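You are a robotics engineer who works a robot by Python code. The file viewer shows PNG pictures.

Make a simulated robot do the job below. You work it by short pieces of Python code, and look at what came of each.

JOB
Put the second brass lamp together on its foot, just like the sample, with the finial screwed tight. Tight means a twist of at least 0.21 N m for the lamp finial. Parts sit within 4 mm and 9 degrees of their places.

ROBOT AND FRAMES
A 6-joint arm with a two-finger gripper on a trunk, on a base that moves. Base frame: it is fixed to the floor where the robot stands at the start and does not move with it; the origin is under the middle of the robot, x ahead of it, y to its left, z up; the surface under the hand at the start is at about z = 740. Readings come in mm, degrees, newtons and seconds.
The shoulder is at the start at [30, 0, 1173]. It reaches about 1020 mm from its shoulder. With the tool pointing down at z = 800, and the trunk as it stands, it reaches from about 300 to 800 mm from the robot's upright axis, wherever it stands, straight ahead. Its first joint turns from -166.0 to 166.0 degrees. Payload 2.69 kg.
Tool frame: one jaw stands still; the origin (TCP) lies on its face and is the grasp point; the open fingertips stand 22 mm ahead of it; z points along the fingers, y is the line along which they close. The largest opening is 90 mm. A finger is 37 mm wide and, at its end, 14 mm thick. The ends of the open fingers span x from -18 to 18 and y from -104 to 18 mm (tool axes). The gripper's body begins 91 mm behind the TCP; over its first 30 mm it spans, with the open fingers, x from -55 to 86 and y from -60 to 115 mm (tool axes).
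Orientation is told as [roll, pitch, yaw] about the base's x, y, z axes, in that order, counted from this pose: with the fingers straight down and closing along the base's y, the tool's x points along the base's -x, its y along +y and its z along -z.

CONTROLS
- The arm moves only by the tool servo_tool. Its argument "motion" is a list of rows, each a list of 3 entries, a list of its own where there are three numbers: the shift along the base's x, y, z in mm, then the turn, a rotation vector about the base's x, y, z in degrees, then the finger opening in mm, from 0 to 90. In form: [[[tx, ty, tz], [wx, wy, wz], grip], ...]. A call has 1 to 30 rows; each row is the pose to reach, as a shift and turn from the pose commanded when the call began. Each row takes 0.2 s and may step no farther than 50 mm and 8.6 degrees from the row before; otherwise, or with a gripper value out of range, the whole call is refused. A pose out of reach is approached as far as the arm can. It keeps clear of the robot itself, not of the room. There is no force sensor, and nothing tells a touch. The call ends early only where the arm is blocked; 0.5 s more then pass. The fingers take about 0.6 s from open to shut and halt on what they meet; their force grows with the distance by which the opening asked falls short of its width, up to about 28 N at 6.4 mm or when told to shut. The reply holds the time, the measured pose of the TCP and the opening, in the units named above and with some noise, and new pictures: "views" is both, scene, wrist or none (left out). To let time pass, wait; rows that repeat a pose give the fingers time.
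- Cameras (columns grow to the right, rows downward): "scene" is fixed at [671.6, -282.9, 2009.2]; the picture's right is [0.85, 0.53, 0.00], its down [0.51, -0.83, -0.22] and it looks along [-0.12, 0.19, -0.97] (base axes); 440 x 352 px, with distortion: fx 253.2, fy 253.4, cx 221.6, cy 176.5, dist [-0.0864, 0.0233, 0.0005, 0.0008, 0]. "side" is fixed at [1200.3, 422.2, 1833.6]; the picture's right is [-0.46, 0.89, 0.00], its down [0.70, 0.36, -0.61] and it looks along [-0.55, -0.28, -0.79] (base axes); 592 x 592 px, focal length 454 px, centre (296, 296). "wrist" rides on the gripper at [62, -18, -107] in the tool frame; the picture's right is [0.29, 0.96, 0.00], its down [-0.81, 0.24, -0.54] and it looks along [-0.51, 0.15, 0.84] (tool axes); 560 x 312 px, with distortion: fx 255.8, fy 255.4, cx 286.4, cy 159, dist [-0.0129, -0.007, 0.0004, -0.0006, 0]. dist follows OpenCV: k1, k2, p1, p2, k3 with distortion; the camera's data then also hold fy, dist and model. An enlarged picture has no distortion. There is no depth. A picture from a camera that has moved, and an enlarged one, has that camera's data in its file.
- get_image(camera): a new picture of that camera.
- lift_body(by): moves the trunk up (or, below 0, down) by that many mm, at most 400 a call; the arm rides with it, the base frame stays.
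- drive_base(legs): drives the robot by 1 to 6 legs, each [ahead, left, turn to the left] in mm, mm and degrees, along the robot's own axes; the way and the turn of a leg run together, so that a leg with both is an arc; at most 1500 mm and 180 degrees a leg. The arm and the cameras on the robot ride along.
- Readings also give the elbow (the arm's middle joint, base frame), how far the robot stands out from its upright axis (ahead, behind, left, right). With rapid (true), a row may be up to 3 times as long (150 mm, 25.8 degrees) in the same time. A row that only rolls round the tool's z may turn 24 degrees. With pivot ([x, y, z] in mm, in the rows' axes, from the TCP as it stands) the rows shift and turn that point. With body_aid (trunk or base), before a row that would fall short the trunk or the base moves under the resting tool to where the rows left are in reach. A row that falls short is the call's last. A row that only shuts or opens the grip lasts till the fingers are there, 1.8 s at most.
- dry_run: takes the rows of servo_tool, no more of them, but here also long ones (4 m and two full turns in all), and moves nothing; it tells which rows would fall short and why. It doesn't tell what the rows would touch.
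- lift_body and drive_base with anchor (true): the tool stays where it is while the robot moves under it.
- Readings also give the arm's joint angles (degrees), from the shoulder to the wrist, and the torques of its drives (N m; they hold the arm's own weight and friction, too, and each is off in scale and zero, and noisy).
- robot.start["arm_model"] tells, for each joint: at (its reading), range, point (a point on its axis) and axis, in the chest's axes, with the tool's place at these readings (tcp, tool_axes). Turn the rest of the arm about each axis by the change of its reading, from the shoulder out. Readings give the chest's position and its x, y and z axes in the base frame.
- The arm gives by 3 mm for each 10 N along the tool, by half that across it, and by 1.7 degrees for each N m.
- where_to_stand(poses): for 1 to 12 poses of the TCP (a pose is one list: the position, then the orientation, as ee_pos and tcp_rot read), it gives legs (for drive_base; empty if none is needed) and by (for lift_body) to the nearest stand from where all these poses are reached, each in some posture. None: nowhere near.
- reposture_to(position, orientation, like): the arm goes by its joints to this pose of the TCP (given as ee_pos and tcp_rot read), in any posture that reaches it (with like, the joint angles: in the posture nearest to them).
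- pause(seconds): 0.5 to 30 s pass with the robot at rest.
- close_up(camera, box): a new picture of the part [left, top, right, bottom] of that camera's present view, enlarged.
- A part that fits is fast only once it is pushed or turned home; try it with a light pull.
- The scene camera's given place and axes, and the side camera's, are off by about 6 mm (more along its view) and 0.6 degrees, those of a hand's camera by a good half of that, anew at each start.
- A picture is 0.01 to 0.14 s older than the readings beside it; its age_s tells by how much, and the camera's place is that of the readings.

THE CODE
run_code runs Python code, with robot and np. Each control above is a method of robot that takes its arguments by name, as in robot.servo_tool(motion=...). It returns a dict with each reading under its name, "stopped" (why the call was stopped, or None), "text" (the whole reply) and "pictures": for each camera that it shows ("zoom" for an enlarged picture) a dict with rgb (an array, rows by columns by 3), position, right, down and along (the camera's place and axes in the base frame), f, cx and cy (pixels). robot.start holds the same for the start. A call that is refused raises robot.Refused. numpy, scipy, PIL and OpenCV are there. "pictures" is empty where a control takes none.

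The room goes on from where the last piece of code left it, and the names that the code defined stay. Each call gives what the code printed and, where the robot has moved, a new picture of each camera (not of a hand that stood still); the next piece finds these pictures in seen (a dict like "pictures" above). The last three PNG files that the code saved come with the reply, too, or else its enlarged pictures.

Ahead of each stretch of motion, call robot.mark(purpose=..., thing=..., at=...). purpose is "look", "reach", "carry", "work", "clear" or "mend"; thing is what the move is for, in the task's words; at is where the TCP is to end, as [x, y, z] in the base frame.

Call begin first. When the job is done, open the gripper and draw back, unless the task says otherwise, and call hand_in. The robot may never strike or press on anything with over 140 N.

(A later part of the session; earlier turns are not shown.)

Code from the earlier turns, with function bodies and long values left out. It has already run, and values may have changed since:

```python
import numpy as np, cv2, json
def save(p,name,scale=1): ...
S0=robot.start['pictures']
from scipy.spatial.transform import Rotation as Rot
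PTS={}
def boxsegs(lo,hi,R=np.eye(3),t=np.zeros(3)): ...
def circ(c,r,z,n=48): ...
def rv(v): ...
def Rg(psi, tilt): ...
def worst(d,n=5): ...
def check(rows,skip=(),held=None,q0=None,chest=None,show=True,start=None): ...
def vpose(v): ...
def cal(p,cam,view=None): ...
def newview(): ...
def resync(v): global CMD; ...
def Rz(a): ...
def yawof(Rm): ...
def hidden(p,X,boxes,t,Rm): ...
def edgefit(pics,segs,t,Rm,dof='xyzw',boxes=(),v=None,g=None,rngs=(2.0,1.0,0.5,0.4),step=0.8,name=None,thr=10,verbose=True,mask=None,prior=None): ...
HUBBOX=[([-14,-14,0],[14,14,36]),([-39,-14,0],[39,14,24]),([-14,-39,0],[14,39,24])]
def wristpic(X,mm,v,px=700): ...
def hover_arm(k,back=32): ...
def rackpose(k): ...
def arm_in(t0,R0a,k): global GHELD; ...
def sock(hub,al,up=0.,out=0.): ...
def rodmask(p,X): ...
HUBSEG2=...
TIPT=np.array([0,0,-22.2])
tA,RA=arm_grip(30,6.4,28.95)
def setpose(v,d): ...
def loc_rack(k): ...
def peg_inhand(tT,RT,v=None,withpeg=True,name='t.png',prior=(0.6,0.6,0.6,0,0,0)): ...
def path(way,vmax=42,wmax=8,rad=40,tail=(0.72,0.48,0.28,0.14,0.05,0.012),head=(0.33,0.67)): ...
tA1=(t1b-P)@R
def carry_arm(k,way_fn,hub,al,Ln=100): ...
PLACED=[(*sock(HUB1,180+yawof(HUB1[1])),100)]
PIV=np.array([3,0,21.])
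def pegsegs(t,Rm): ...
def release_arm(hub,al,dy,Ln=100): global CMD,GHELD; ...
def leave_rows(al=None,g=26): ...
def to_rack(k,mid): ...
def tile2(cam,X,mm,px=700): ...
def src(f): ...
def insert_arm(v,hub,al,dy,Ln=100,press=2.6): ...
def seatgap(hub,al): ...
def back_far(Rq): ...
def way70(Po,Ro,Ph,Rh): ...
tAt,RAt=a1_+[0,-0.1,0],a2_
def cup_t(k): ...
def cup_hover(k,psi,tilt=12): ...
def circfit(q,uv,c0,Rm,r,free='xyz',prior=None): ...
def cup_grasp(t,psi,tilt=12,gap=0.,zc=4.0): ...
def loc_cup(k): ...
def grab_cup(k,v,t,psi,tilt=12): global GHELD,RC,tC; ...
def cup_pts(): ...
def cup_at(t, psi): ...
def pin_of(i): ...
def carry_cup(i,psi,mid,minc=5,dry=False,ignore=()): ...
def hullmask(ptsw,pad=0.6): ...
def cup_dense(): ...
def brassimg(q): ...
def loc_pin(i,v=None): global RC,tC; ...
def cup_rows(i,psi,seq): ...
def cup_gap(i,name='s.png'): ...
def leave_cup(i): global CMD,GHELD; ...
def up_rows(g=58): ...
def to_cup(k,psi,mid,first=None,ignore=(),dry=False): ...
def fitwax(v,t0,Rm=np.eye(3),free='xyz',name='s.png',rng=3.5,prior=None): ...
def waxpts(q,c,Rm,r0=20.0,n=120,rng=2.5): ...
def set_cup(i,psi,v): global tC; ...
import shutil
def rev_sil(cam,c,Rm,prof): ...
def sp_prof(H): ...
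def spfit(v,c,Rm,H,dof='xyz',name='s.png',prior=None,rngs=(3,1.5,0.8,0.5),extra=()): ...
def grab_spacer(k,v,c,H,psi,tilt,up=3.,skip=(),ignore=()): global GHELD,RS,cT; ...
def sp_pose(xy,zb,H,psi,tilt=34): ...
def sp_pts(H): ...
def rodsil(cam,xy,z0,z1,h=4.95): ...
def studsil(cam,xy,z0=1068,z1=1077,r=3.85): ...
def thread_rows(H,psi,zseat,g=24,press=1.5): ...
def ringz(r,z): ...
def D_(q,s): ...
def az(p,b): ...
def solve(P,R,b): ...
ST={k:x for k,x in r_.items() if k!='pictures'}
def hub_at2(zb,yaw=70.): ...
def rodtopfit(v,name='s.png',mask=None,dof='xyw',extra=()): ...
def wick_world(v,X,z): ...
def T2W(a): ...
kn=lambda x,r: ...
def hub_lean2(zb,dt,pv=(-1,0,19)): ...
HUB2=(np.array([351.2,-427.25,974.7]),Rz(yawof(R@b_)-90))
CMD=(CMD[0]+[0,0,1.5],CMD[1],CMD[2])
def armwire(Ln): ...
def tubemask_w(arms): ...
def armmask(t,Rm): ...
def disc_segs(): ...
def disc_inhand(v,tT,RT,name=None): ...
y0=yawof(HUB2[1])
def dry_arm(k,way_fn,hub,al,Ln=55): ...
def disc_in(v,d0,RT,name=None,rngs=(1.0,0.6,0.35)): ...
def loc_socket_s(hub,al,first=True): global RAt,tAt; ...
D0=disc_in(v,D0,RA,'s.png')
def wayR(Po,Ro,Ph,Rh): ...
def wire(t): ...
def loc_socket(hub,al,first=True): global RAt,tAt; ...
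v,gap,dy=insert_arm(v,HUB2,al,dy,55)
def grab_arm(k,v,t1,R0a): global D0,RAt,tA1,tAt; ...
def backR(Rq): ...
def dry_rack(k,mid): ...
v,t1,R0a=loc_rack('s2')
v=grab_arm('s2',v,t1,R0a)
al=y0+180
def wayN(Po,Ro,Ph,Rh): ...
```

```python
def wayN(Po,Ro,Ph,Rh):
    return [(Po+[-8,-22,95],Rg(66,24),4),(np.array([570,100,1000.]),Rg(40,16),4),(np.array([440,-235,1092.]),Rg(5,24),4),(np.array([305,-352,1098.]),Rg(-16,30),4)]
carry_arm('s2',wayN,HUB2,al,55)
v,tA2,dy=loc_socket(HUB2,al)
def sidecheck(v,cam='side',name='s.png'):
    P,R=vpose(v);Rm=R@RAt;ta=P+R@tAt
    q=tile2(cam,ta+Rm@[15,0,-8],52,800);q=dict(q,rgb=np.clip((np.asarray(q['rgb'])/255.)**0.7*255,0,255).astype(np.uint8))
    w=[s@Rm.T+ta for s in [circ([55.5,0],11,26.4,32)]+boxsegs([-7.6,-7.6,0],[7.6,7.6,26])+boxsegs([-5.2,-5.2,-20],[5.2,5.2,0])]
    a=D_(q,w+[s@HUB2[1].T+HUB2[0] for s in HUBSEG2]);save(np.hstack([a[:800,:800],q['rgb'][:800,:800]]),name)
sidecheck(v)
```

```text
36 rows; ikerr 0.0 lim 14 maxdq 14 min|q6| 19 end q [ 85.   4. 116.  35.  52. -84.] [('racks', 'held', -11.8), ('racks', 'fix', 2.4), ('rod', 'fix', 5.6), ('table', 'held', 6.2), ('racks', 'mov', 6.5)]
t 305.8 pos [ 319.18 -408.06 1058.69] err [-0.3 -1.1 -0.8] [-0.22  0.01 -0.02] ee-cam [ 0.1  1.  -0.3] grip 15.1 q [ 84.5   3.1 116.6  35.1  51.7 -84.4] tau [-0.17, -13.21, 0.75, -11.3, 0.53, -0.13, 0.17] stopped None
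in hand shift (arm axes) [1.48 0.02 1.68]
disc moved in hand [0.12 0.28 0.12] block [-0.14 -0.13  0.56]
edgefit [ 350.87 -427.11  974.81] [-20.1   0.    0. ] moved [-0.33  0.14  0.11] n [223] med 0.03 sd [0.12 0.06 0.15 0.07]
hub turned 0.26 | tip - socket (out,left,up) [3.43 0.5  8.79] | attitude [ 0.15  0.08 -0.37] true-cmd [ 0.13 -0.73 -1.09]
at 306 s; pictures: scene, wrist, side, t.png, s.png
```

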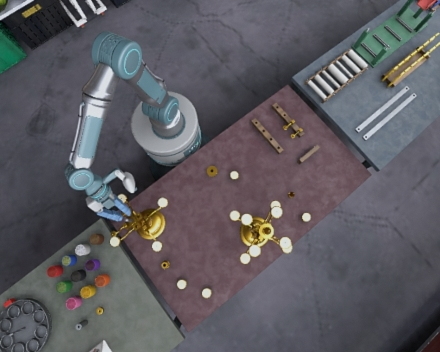

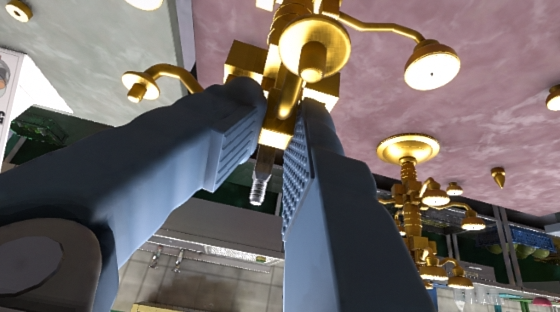

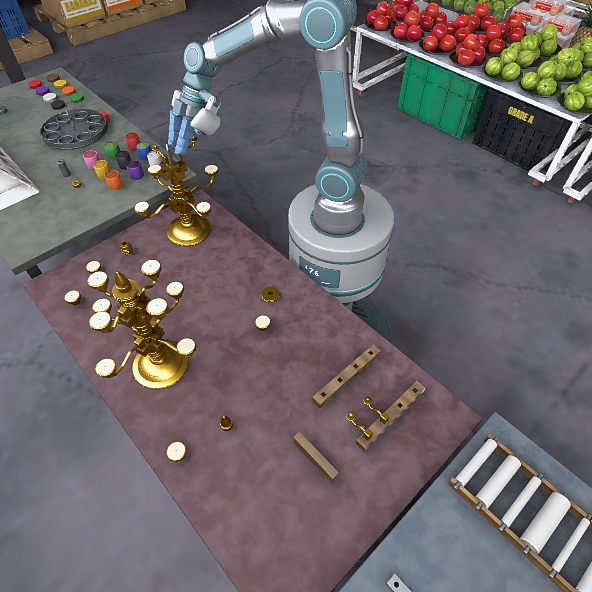

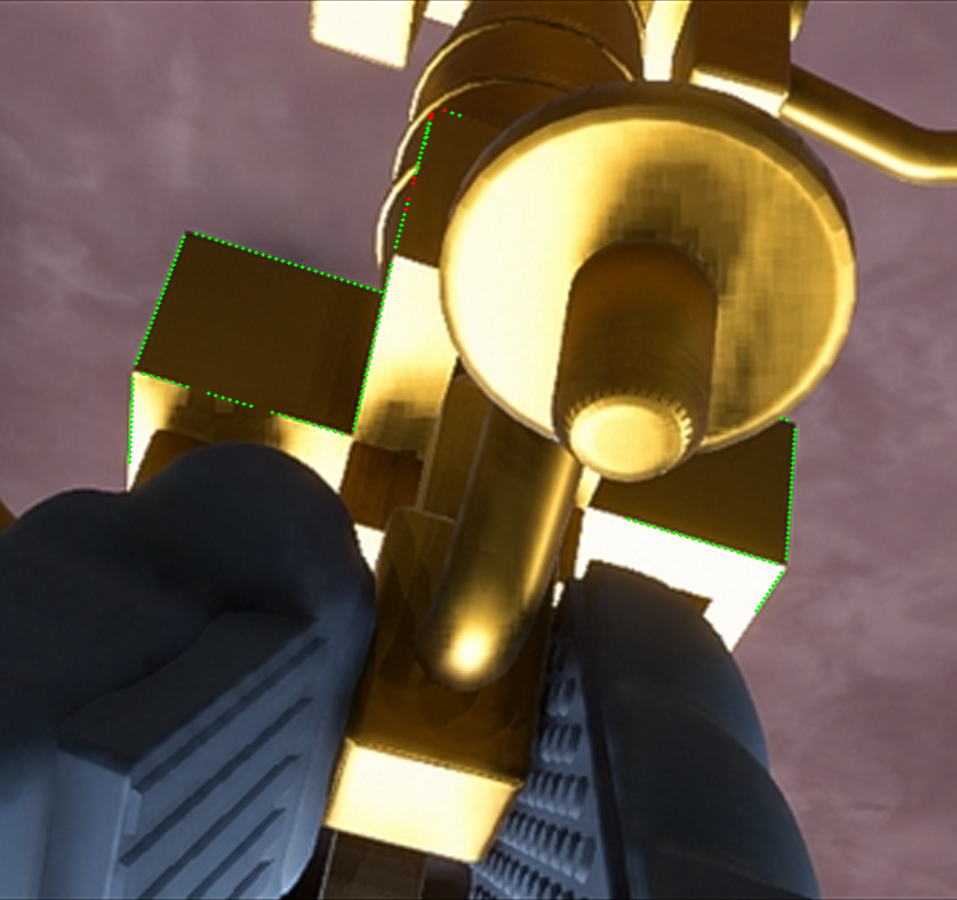

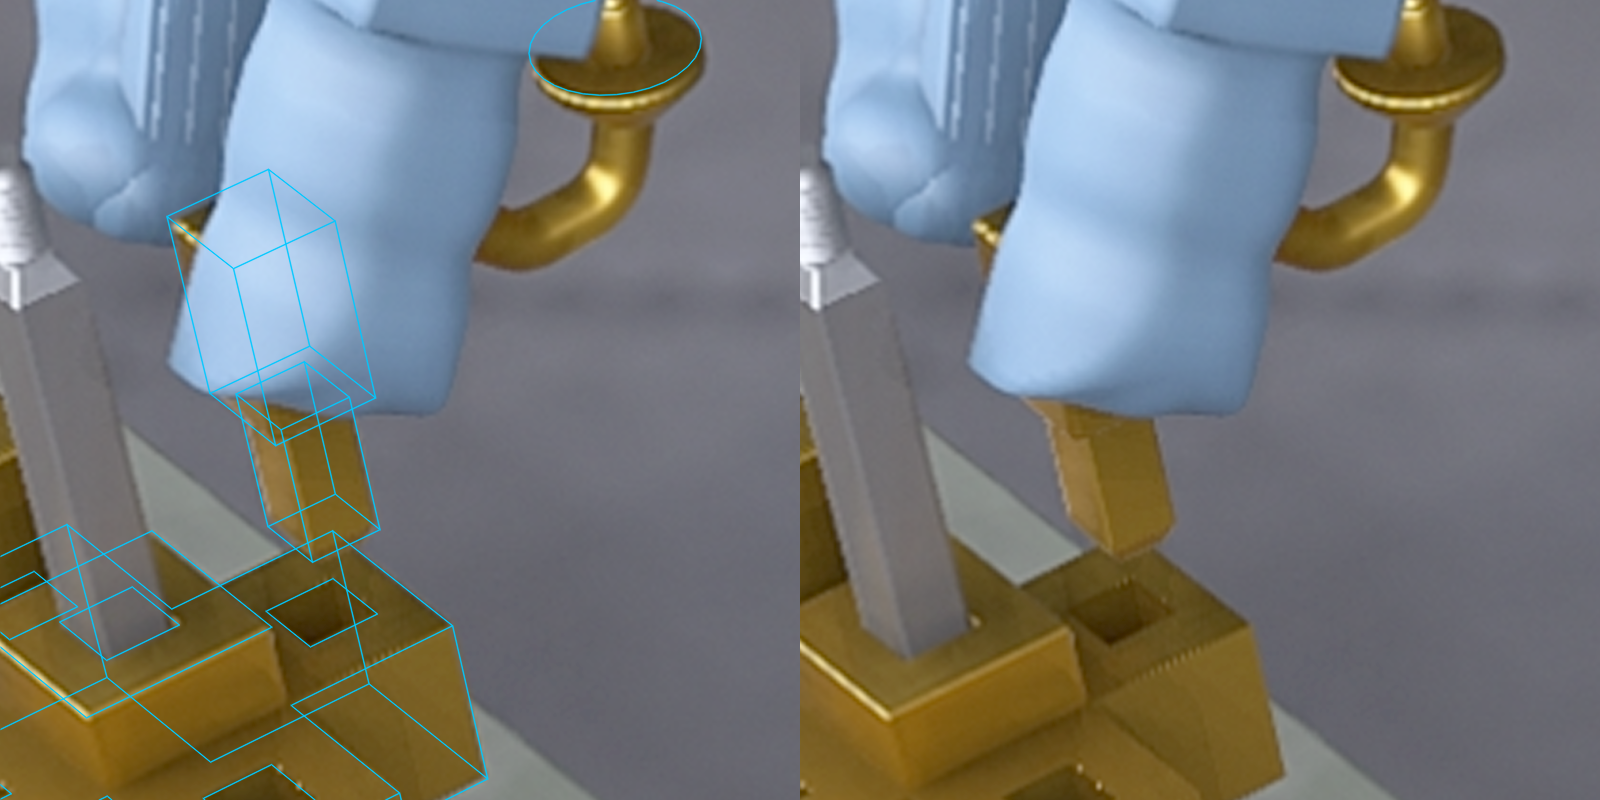

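```python
v,gap,dy=insert_arm(v,HUB2,al,dy,55)
assert gap<1.5
shutil.copy('s.png','u.png')
release_arm(HUB2,al,dy,55)
def backN(Rq): return [(np.array([335,-330,1110.]),Rg(-12,27),30),(np.array([465,-190,1085.]),Rg(10,22),30),(np.array([610,110,965.]),Rg(48,15),30)]
D=dry_rack('s3',backN)
to_rack('s3',backN)
v,t1,R0a=loc_rack('s3')
```

```text
9 rows; ikerr 0.1 lim 28 maxdq 1 min|q6| 48 end q [ 84.   6. 119.  37.  48. -87.] [('A55_-110.blk', 'mov', 0.4), ('H2.a', 'fix', 2.5), ('rod', 'fix', 2.8), ('H2.c', 'fix', 3.8), ('rod', 'mov', 7.2)]
t 308.2 pos [ 323.26 -409.19 1028.86] err [ 0.3 -0.6  4. ] [-0.15 -0.31 -0.18] ee-cam [-1.3  1.5 -2. ] grip 15.1 q [ 84.3   5.3 119.2  37.8  47.8 -88.2] tau [3.09, -11.75, 0.89, -8.18, -0.37, -0.49, 0.12] stopped None
in hand shift (arm axes) [1.61 0.05 1.16]
edgefit [ 351.11 -427.04  974.72] [-19.38   0.     0.  ] moved [-0.09  0.21  0.02] n [140] med 0.04 sd [0.15 0.07 0.16 0.09]
hub turned 0.98 | tip - socket (out,left,up) [ -0.11  -0.24 -21.75] | attitude [ 0.06  0.32 -0.88] true-cmd [-0.2  -0.07  2.98]
seat gap 0.44 [ 0.02 -0.27  0.45]
30 rows; ikerr 0.0 lim 17 maxdq 9 min|q6| 24 end q [ -25.   38.  109.   72.   24. -110.] [('A55_160.blk', 'fix', 1.5), ('A55_160.tube', 'fix', 6.2), ('rod', 'fix', 8.8), ('A55_160.blk', 'mov', 9.2), ('A55_-110.blk', 'mov', 10.2)]
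[[  84.    5.  119.   38.   48.  -88.]
 [  86.   -1.  117.   32.   57.  -84.]
 [  71.   -9.  122.   27.   60.  -78.]
 [  50.  -11.  125.   23.   56.  -71.]
 [  30.  -10.  130.   20.   49.  -65.]
 [  10.   -2.  129.   18.   42.  -59.]
 [  -5.    8.  124.   20.   38.  -60.]
 [ -14.   17.  121.   41.   31.  -80.]
 [ -22.   29.  114.   64.   27. -104.]
 [ -25.   37.  110.   71.   25. -110.]
 [ -25.   38.  109.   72.   24. -110.]] [('A55_160.blk', 'fix', 1.5), ('A55_160.tube', 'fix', 6.2), ('rod', 'fix', 8.8), ('A55_160.blk', 'mov', 9.2), ('A55_-110.blk', 'mov', 10.2), ('s3.blk', 'fix', 13.0), ('s3.tube', 'fix', 13.1), ('A55_160.tube', 'mov', 13.7), ('H2.a', 'fix', 14.0), ('H2.c', 'fix', 16.0)]
30 rows; ikerr 0.0 lim 17 maxdq 9 min|q6| 24 end q [ -25.   38.  109.   72.   24. -110.] [('A55_160.blk', 'fix', 1.5), ('A55_160.tube', 'fix', 6.2), ('rod', 'fix', 8.8), ('A55_160.blk', 'mov', 9.2), ('A55_-110.blk', 'mov', 10.2)]
t 316.0 pos [682.67 386.36 817.87] err [ 0.6 -0.2 -2.9] [ 0.02 -0.17 -0.08] ee-cam [-1.2  0.7  0. ] grip 30.2 q [ -25.6   37.3  110.    74.2   23.8 -112.1] tau [0.12, -24.52, 1.03, -7.35, 0.15, 0.19, 0.24] stopped None
edgefit [ 0.3   0.79 -0.73] [0. 0. 0.] moved [ 0.3   0.79 -0.73] n [263, 476] med 0.04 sd [0.07 0.19 0.17]
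block vs plan [-0.28 -0.04  0.09] true-cmd [-0.25 -0.59 -2.11]
at 316 s; pictures: scene, wrist, side, s.png, u.png, t.png
```

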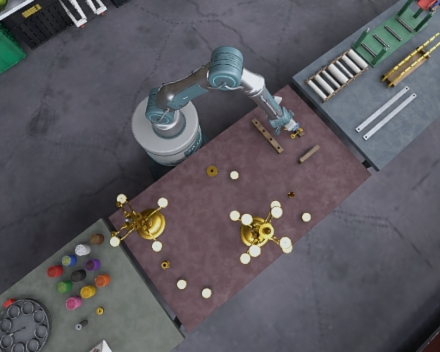

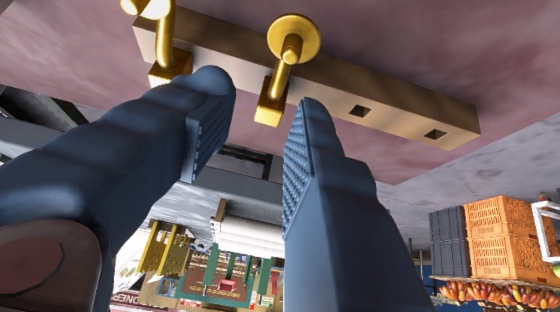

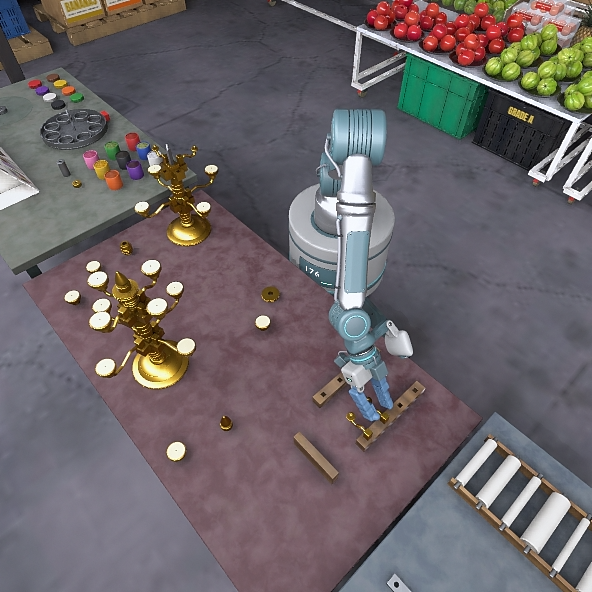

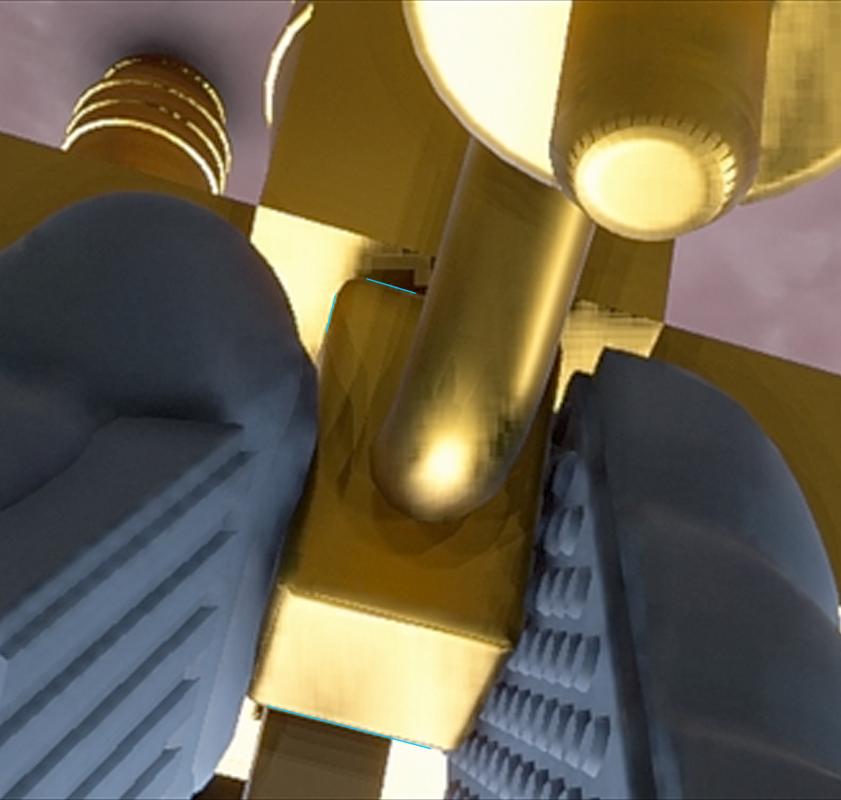

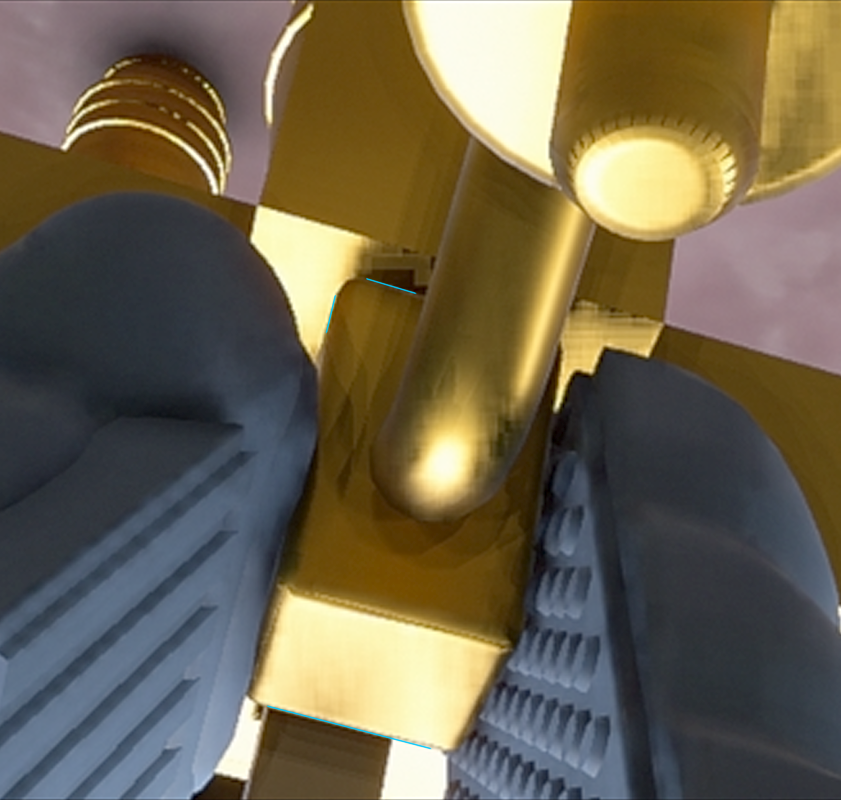

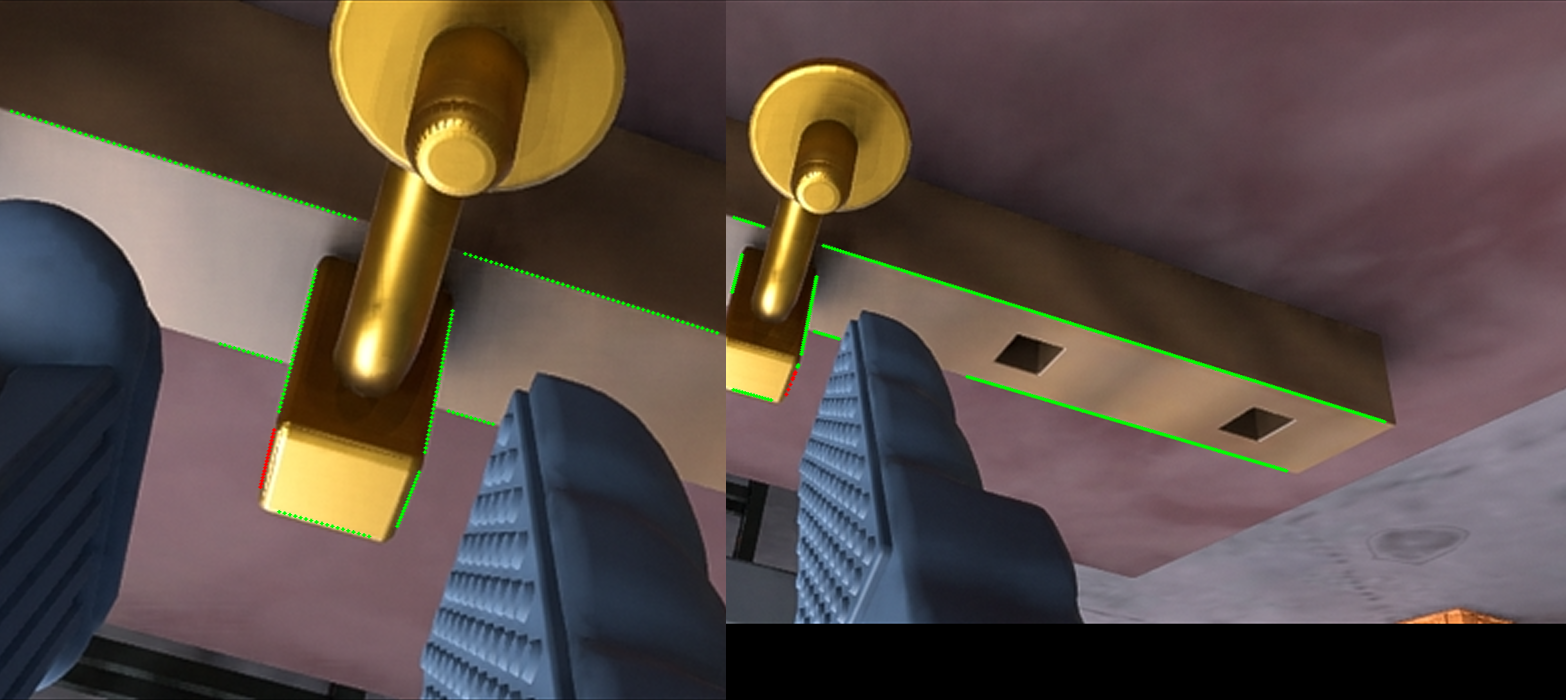

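```python
v=grab_arm('s3',v,t1,R0a);assert 14<ST['gripper_width']<16.5
al=y0+90
def wayL(Po,Ro,Ph,Rh):
    return [(Po+[-12,-25,95],Rg(60,24),4),(np.array([600,110,985.]),Rg(5,15),4),(np.array([480,-170,1075.]),Rg(-68,24),4)]
dry_arm('s3',wayL,HUB2,al)
```

```text
7 rows; ikerr 0.1 lim 37 maxdq 1 min|q6| 23 end q [ -26.   41.  107.   76.   23. -113.] [('racks', 'fix', 0.6), ('racks', 'mov', 3.9), ('s3.tube', 'mov', 4.4), ('s3.tube', 'fix', 4.5), ('s4.blk', 'mov', 14.0)]
t 318.0 pos [691.64 402.36 795.8 ] err [-0.1  0.3  1.3] [-0.2   0.26 -0.07] ee-cam [-0.8 -1.1 -1.6] grip 15.2 q [ -26.6   41.3  106.6   74.9   23.2 -112. ] tau [-0.2, -25.07, 0.62, -6.92, 0.24, 0.17, 0.12] stopped None
edgefit [-0.59  0.75 -0.28] [0. 0. 0.] moved [-0.59  0.75 -0.28] n [140, 418] med 0.04 sd [0.09 0.21 0.16]
block vs plan [-0.04  0.    0.09] true-cmd [ 0.02 -0.98  0.78]
in hand (arm axes) [-1.07 -0.2  -0.91]
disc [55.11 -1.21 26.78]
35 rows; ikerr 0.0 lim 15 maxdq 15 min|q6| 23 end q [ 53.   3. 116. -34.  48.  77.] [('racks', 'held', -11.5), ('racks', 'fix', 2.7), ('table', 'held', 6.0), ('racks', 'mov', 6.8), ('rod', 'fix', 7.8)]
[[ -27.   41.  107.   75.   23. -112.]
 [ -27.   40.  104.   60.   23.  -97.]
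 [ -28.   36.  105.   50.   24.  -84.]
 [ -27.   23.  109.   23.   29.  -45.]
 [ -20.   12.  120.    9.   29.  -17.]
 [ -10.    2.  127.   -1.   35.    5.]
 [  -1.   -6.  131.  -10.   39.   25.]
 [  10.  -12.  132.  -17.   44.   41.]
 [  23.  -13.  130.  -21.   48.   54.]
 [  38.   -9.  125.  -27.   50.   66.]
 [  49.   -0.  117.  -33.   52.   78.]
 [  53.    3.  116.  -34.   49.   77.]] [('racks', 'held', -11.5), ('racks', 'fix', 2.7), ('table', 'held', 6.0), ('racks', 'mov', 6.8), ('rod', 'fix', 7.8), ('H2.b', 'held', 10.5), ('H2.c', 'held', 13.0), ('rod', 'mov', 13.1), ('H2.a', 'held', 16.7), ('rod', 'held', 18.8), ('s4.blk', 'mov', 20.5), ('A55_160.blk', 'held', 21.1)]
at 318 s; pictures: scene, wrist, side, t.png
```

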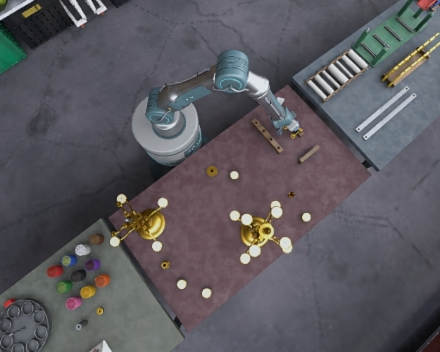

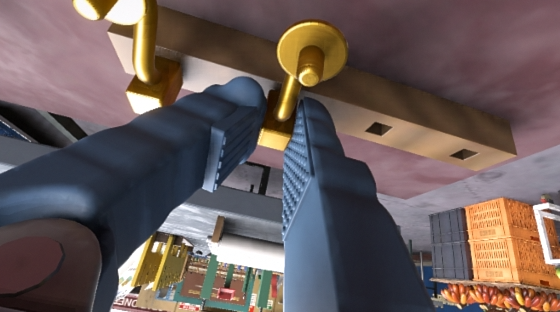

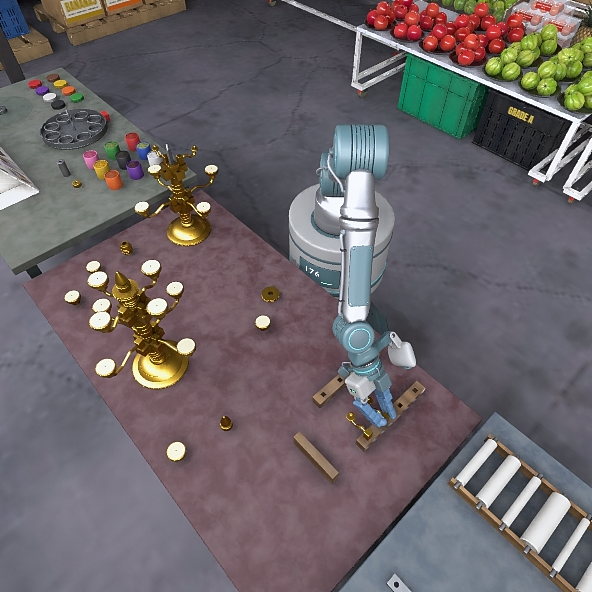

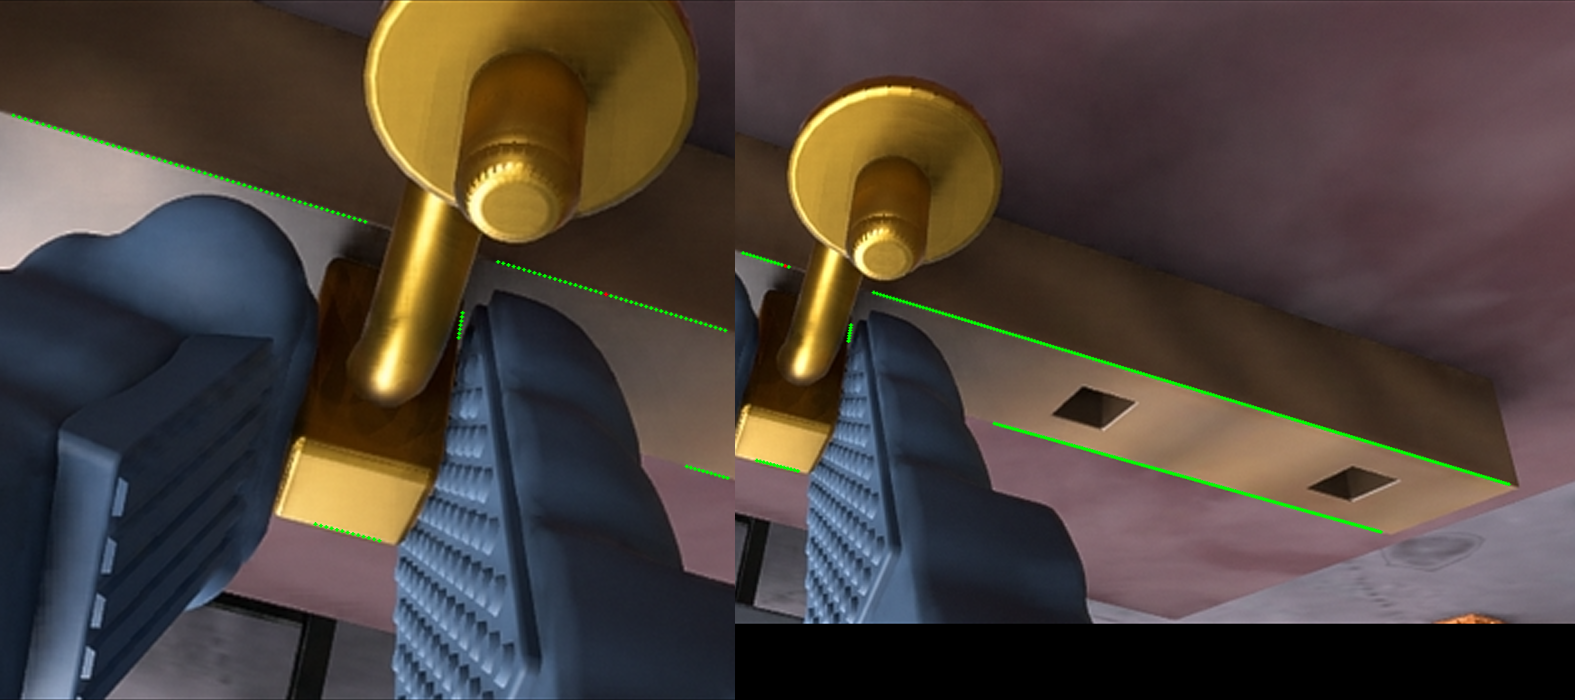

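```python
def wayL(Po,Ro,Ph,Rh):
    return [(Po+[-12,-25,95],Rg(60,24),4),(np.array([610,100,985.]),Rg(5,15),4),(np.array([495,-175,1072.]),Rg(-68,24),4)]
carry_arm('s3',wayL,HUB2,al,55)
v,tA2,dy=loc_socket(HUB2,al)
sidecheck(v,'scene','s.png');sidecheck(v,'side','u.png')
```

```text
36 rows; ikerr 0.0 lim 16 maxdq 15 min|q6| 23 end q [ 53.   3. 116. -34.  48.  77.] [('racks', 'held', -11.5), ('racks', 'fix', 2.7), ('table', 'held', 6.0), ('racks', 'mov', 6.8), ('rod', 'fix', 7.8)]
t 326.8 pos [ 370.58 -392.33 1061.76] err [-1.7  0.6  1.7] [-0.29  0.26  0.34] ee-cam [ 0.7  1.2 -2.6] grip 15.2 q [ 52.6   2.1 117.6 -34.8  48.4  78.1] tau [0.19, -13.46, 0.63, -10.79, -0.73, -0.27, 0.13] stopped None
in hand shift (arm axes) [2.7  0.01 2.27]
disc moved in hand [-0.1   0.43 -0.86] block [-0.51 -0.27  0.07]
edgefit [ 351.27 -427.    975.15] [-19.28   0.     0.  ] moved [0.07 0.25 0.45] n [221] med 0.03 sd [0.06 0.13 0.15 0.07]
hub turned 1.08 | tip - socket (out,left,up) [3.58 0.82 9.41] | attitude [ 0.12  0.38 -0.76] true-cmd [-1.37  1.   -0.03]
at 327 s; pictures: scene, wrist, side, t.png, s.png, u.png
```

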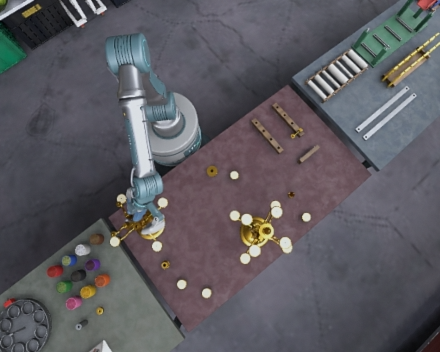

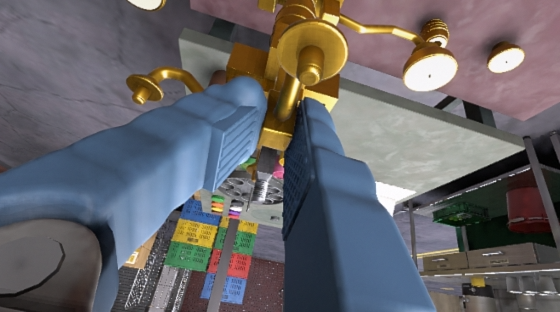

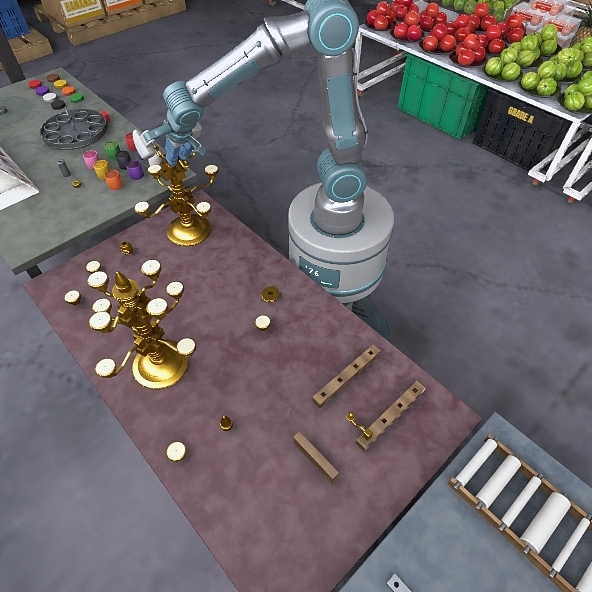

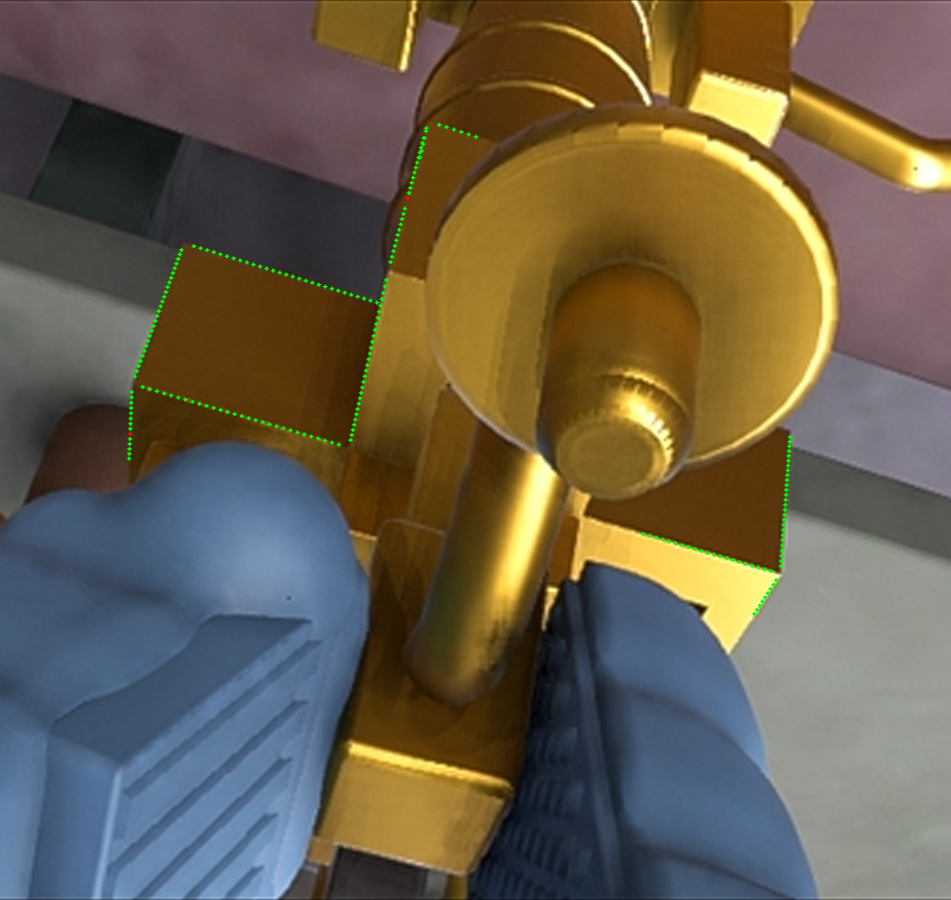

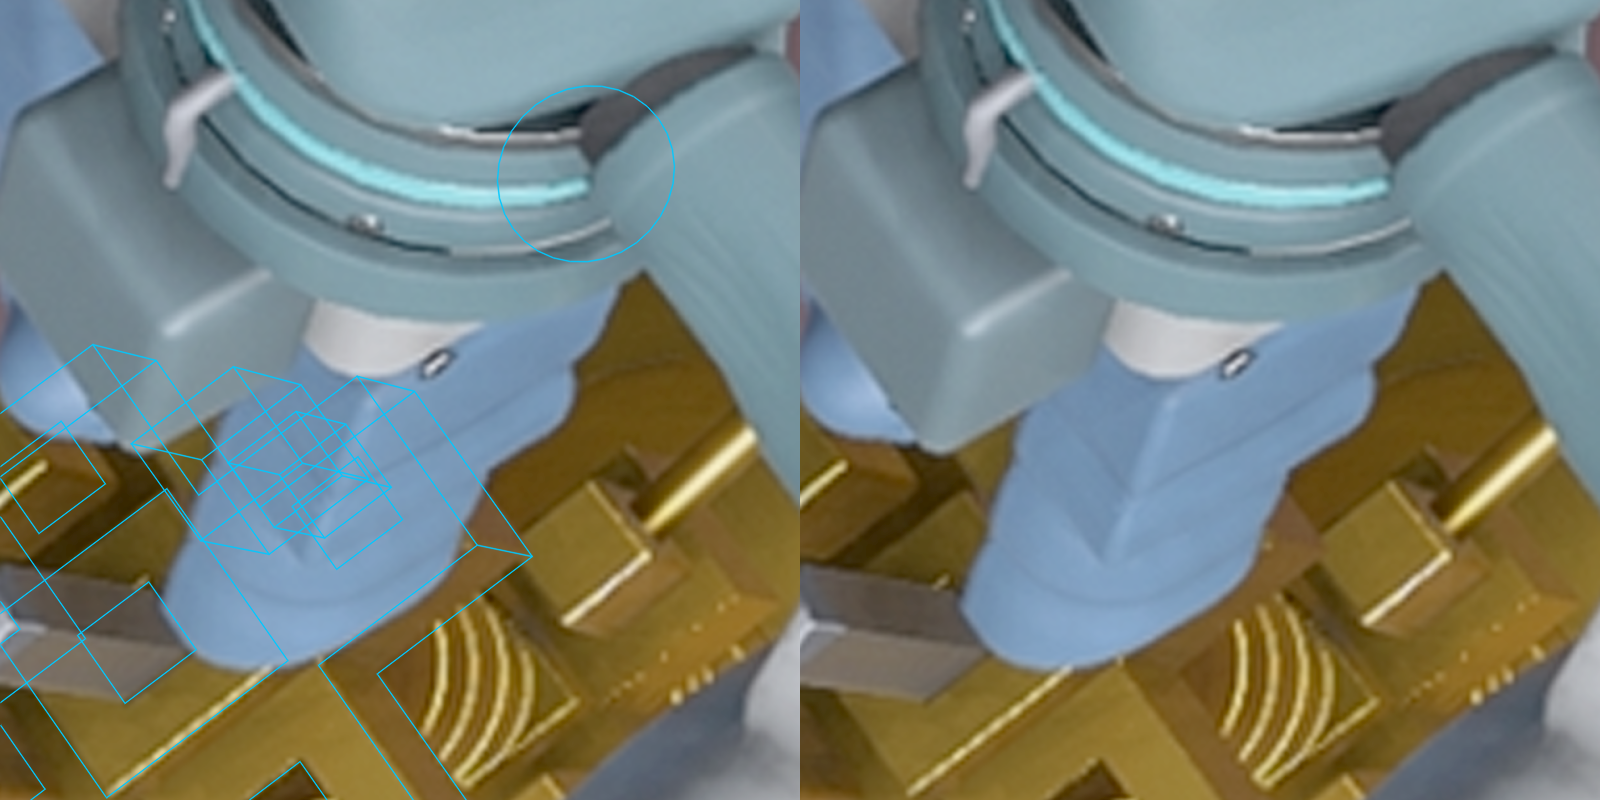

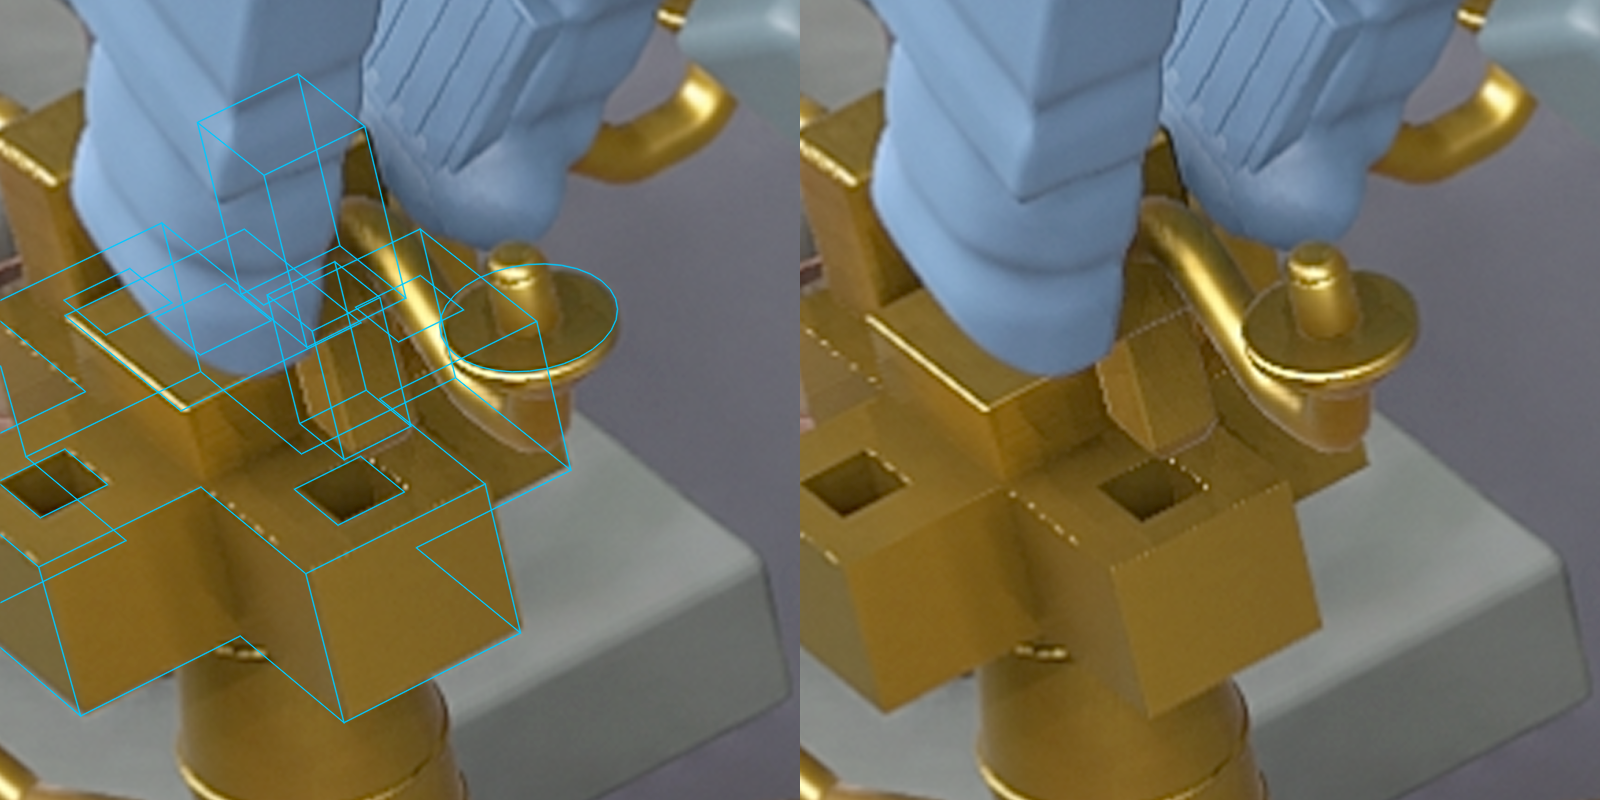

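```python
Q_=rv([0,np.radians(0.6),0]);tAt=tAt+RA@(np.array([.3,0,.2])+PIV-Q_@PIV);RAt=RA@Q_
v,gap,dy=insert_arm(v,HUB2,al,dy,55)
assert gap<1.5
shutil.copy('s.png','u.png')
release_arm(HUB2,al,dy,55)
def backL(Rq): return [(np.array([490,-180,1085.]),Rg(-70,24),30),(np.array([645,95,965.]),Rg(5,15),30)]
D=dry_rack('s4',backL)
to_rack('s4',backL)
v,t1,R0a=loc_rack('s4')
```

```text
9 rows; ikerr 0.0 lim 28 maxdq 3 min|q6| 44 end q [ 54.   5. 119. -36.  44.  79.] [('A55_160.blk', 'mov', 3.1), ('H2.b', 'fix', 4.0), ('rod', 'fix', 4.3), ('H2.c', 'fix', 6.1), ('rod', 'mov', 9.4)]
t 329.3 pos [ 371.1  -396.68 1028.56] err [ 1.1 -0.5  2.8] [-0.24 -0.03 -0.1 ] ee-cam [-1.3  0.8 -1.4] grip 15.2 q [ 53.6   4.5 119.8 -36.1  43.7  79.8] tau [-0.03, -11.44, 0.76, -6.03, 0.34, 0.37, 0.17] stopped None
in hand shift (arm axes) [1.15 0.44 1.  ]
edgefit [ 351.32 -426.43  974.5 ] [-19.39   0.     0.  ] moved [ 0.12  0.82 -0.2 ] n [114] med 0.04 sd [0.08 0.2  0.22 0.11]
hub turned 0.97 | tip - socket (out,left,up) [ -1.11  -0.36 -22.33] | attitude [-0.19  0.21  0.03] true-cmd [ 0.28 -0.97  2.35]
seat gap 0.44 [-1.03 -0.29 -0.13]
33 rows; ikerr 0.0 lim 18 maxdq 14 min|q6| 26 end q [ -21.   42.  101.   62.   28. -103.] [('A55_70.blk', 'fix', 0.8), ('A55_70.tube', 'fix', 5.3), ('A55_70.blk', 'mov', 10.3), ('rod', 'fix', 10.8), ('A55_160.blk', 'mov', 12.2)]
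[[  54.    5.  120.  -36.   44.   79.]
 [  48.   -2.  118.  -31.   52.   75.]
 [  34.   -9.  124.  -26.   51.   63.]
 [  20.  -11.  127.  -21.   48.   53.]
 [   8.   -7.  129.  -16.   42.   40.]
 [  -1.    1.  126.   -9.   37.   22.]
 [  -7.   10.  122.    2.   33.   -2.]
 [ -11.   15.  120.   22.   27.  -37.]
 [ -14.   23.  114.   45.   28.  -76.]
 [ -18.   33.  106.   57.   31.  -99.]
 [ -21.   41.  101.   62.   29. -102.]
 [ -21.   42.  101.   62.   28. -103.]] [('A55_70.blk', 'fix', 0.8), ('A55_70.tube', 'fix', 5.3), ('A55_70.blk', 'mov', 10.3), ('rod', 'fix', 10.8), ('A55_160.blk', 'mov', 12.2), ('s4.tube', 'fix', 12.7), ('s4.blk', 'fix', 12.8), ('A55_70.tube', 'mov', 14.8), ('H2.b', 'fix', 16.0), ('A55_70.disc', 'fix', 16.1)]
33 rows; ikerr 0.0 lim 18 maxdq 14 min|q6| 26 end q [ -21.   42.  101.   62.   28. -103.] [('A55_70.blk', 'fix', 0.8), ('A55_70.tube', 'fix', 5.3), ('A55_70.blk', 'mov', 10.3), ('rod', 'fix', 10.8), ('A55_160.blk', 'mov', 12.2)]
t 338.6 pos [738.06 365.17 819.76] err [-0.5 -0.3 -0.9] [-0.26  0.29 -0.16] ee-cam [ 0.7  1.2 -1.5] grip 29.3 q [ -21.1   41.3  101.    62.3   28.  -102.5] tau [0.21, -26.14, 0.41, -8.18, 0.18, 0.12, 0.14] stopped None
edgefit [-0.97  1.29 -0.85] [0. 0. 0.] moved [-0.97  1.29 -0.85] n [253, 676] med 0.04 sd [0.06 0.17 0.16]
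block vs plan [-0.01 -0.    0.6 ] true-cmd [ 0.79 -0.98 -0.78]
at 339 s; pictures: scene, wrist, side, s.png, u.png, t.png
```

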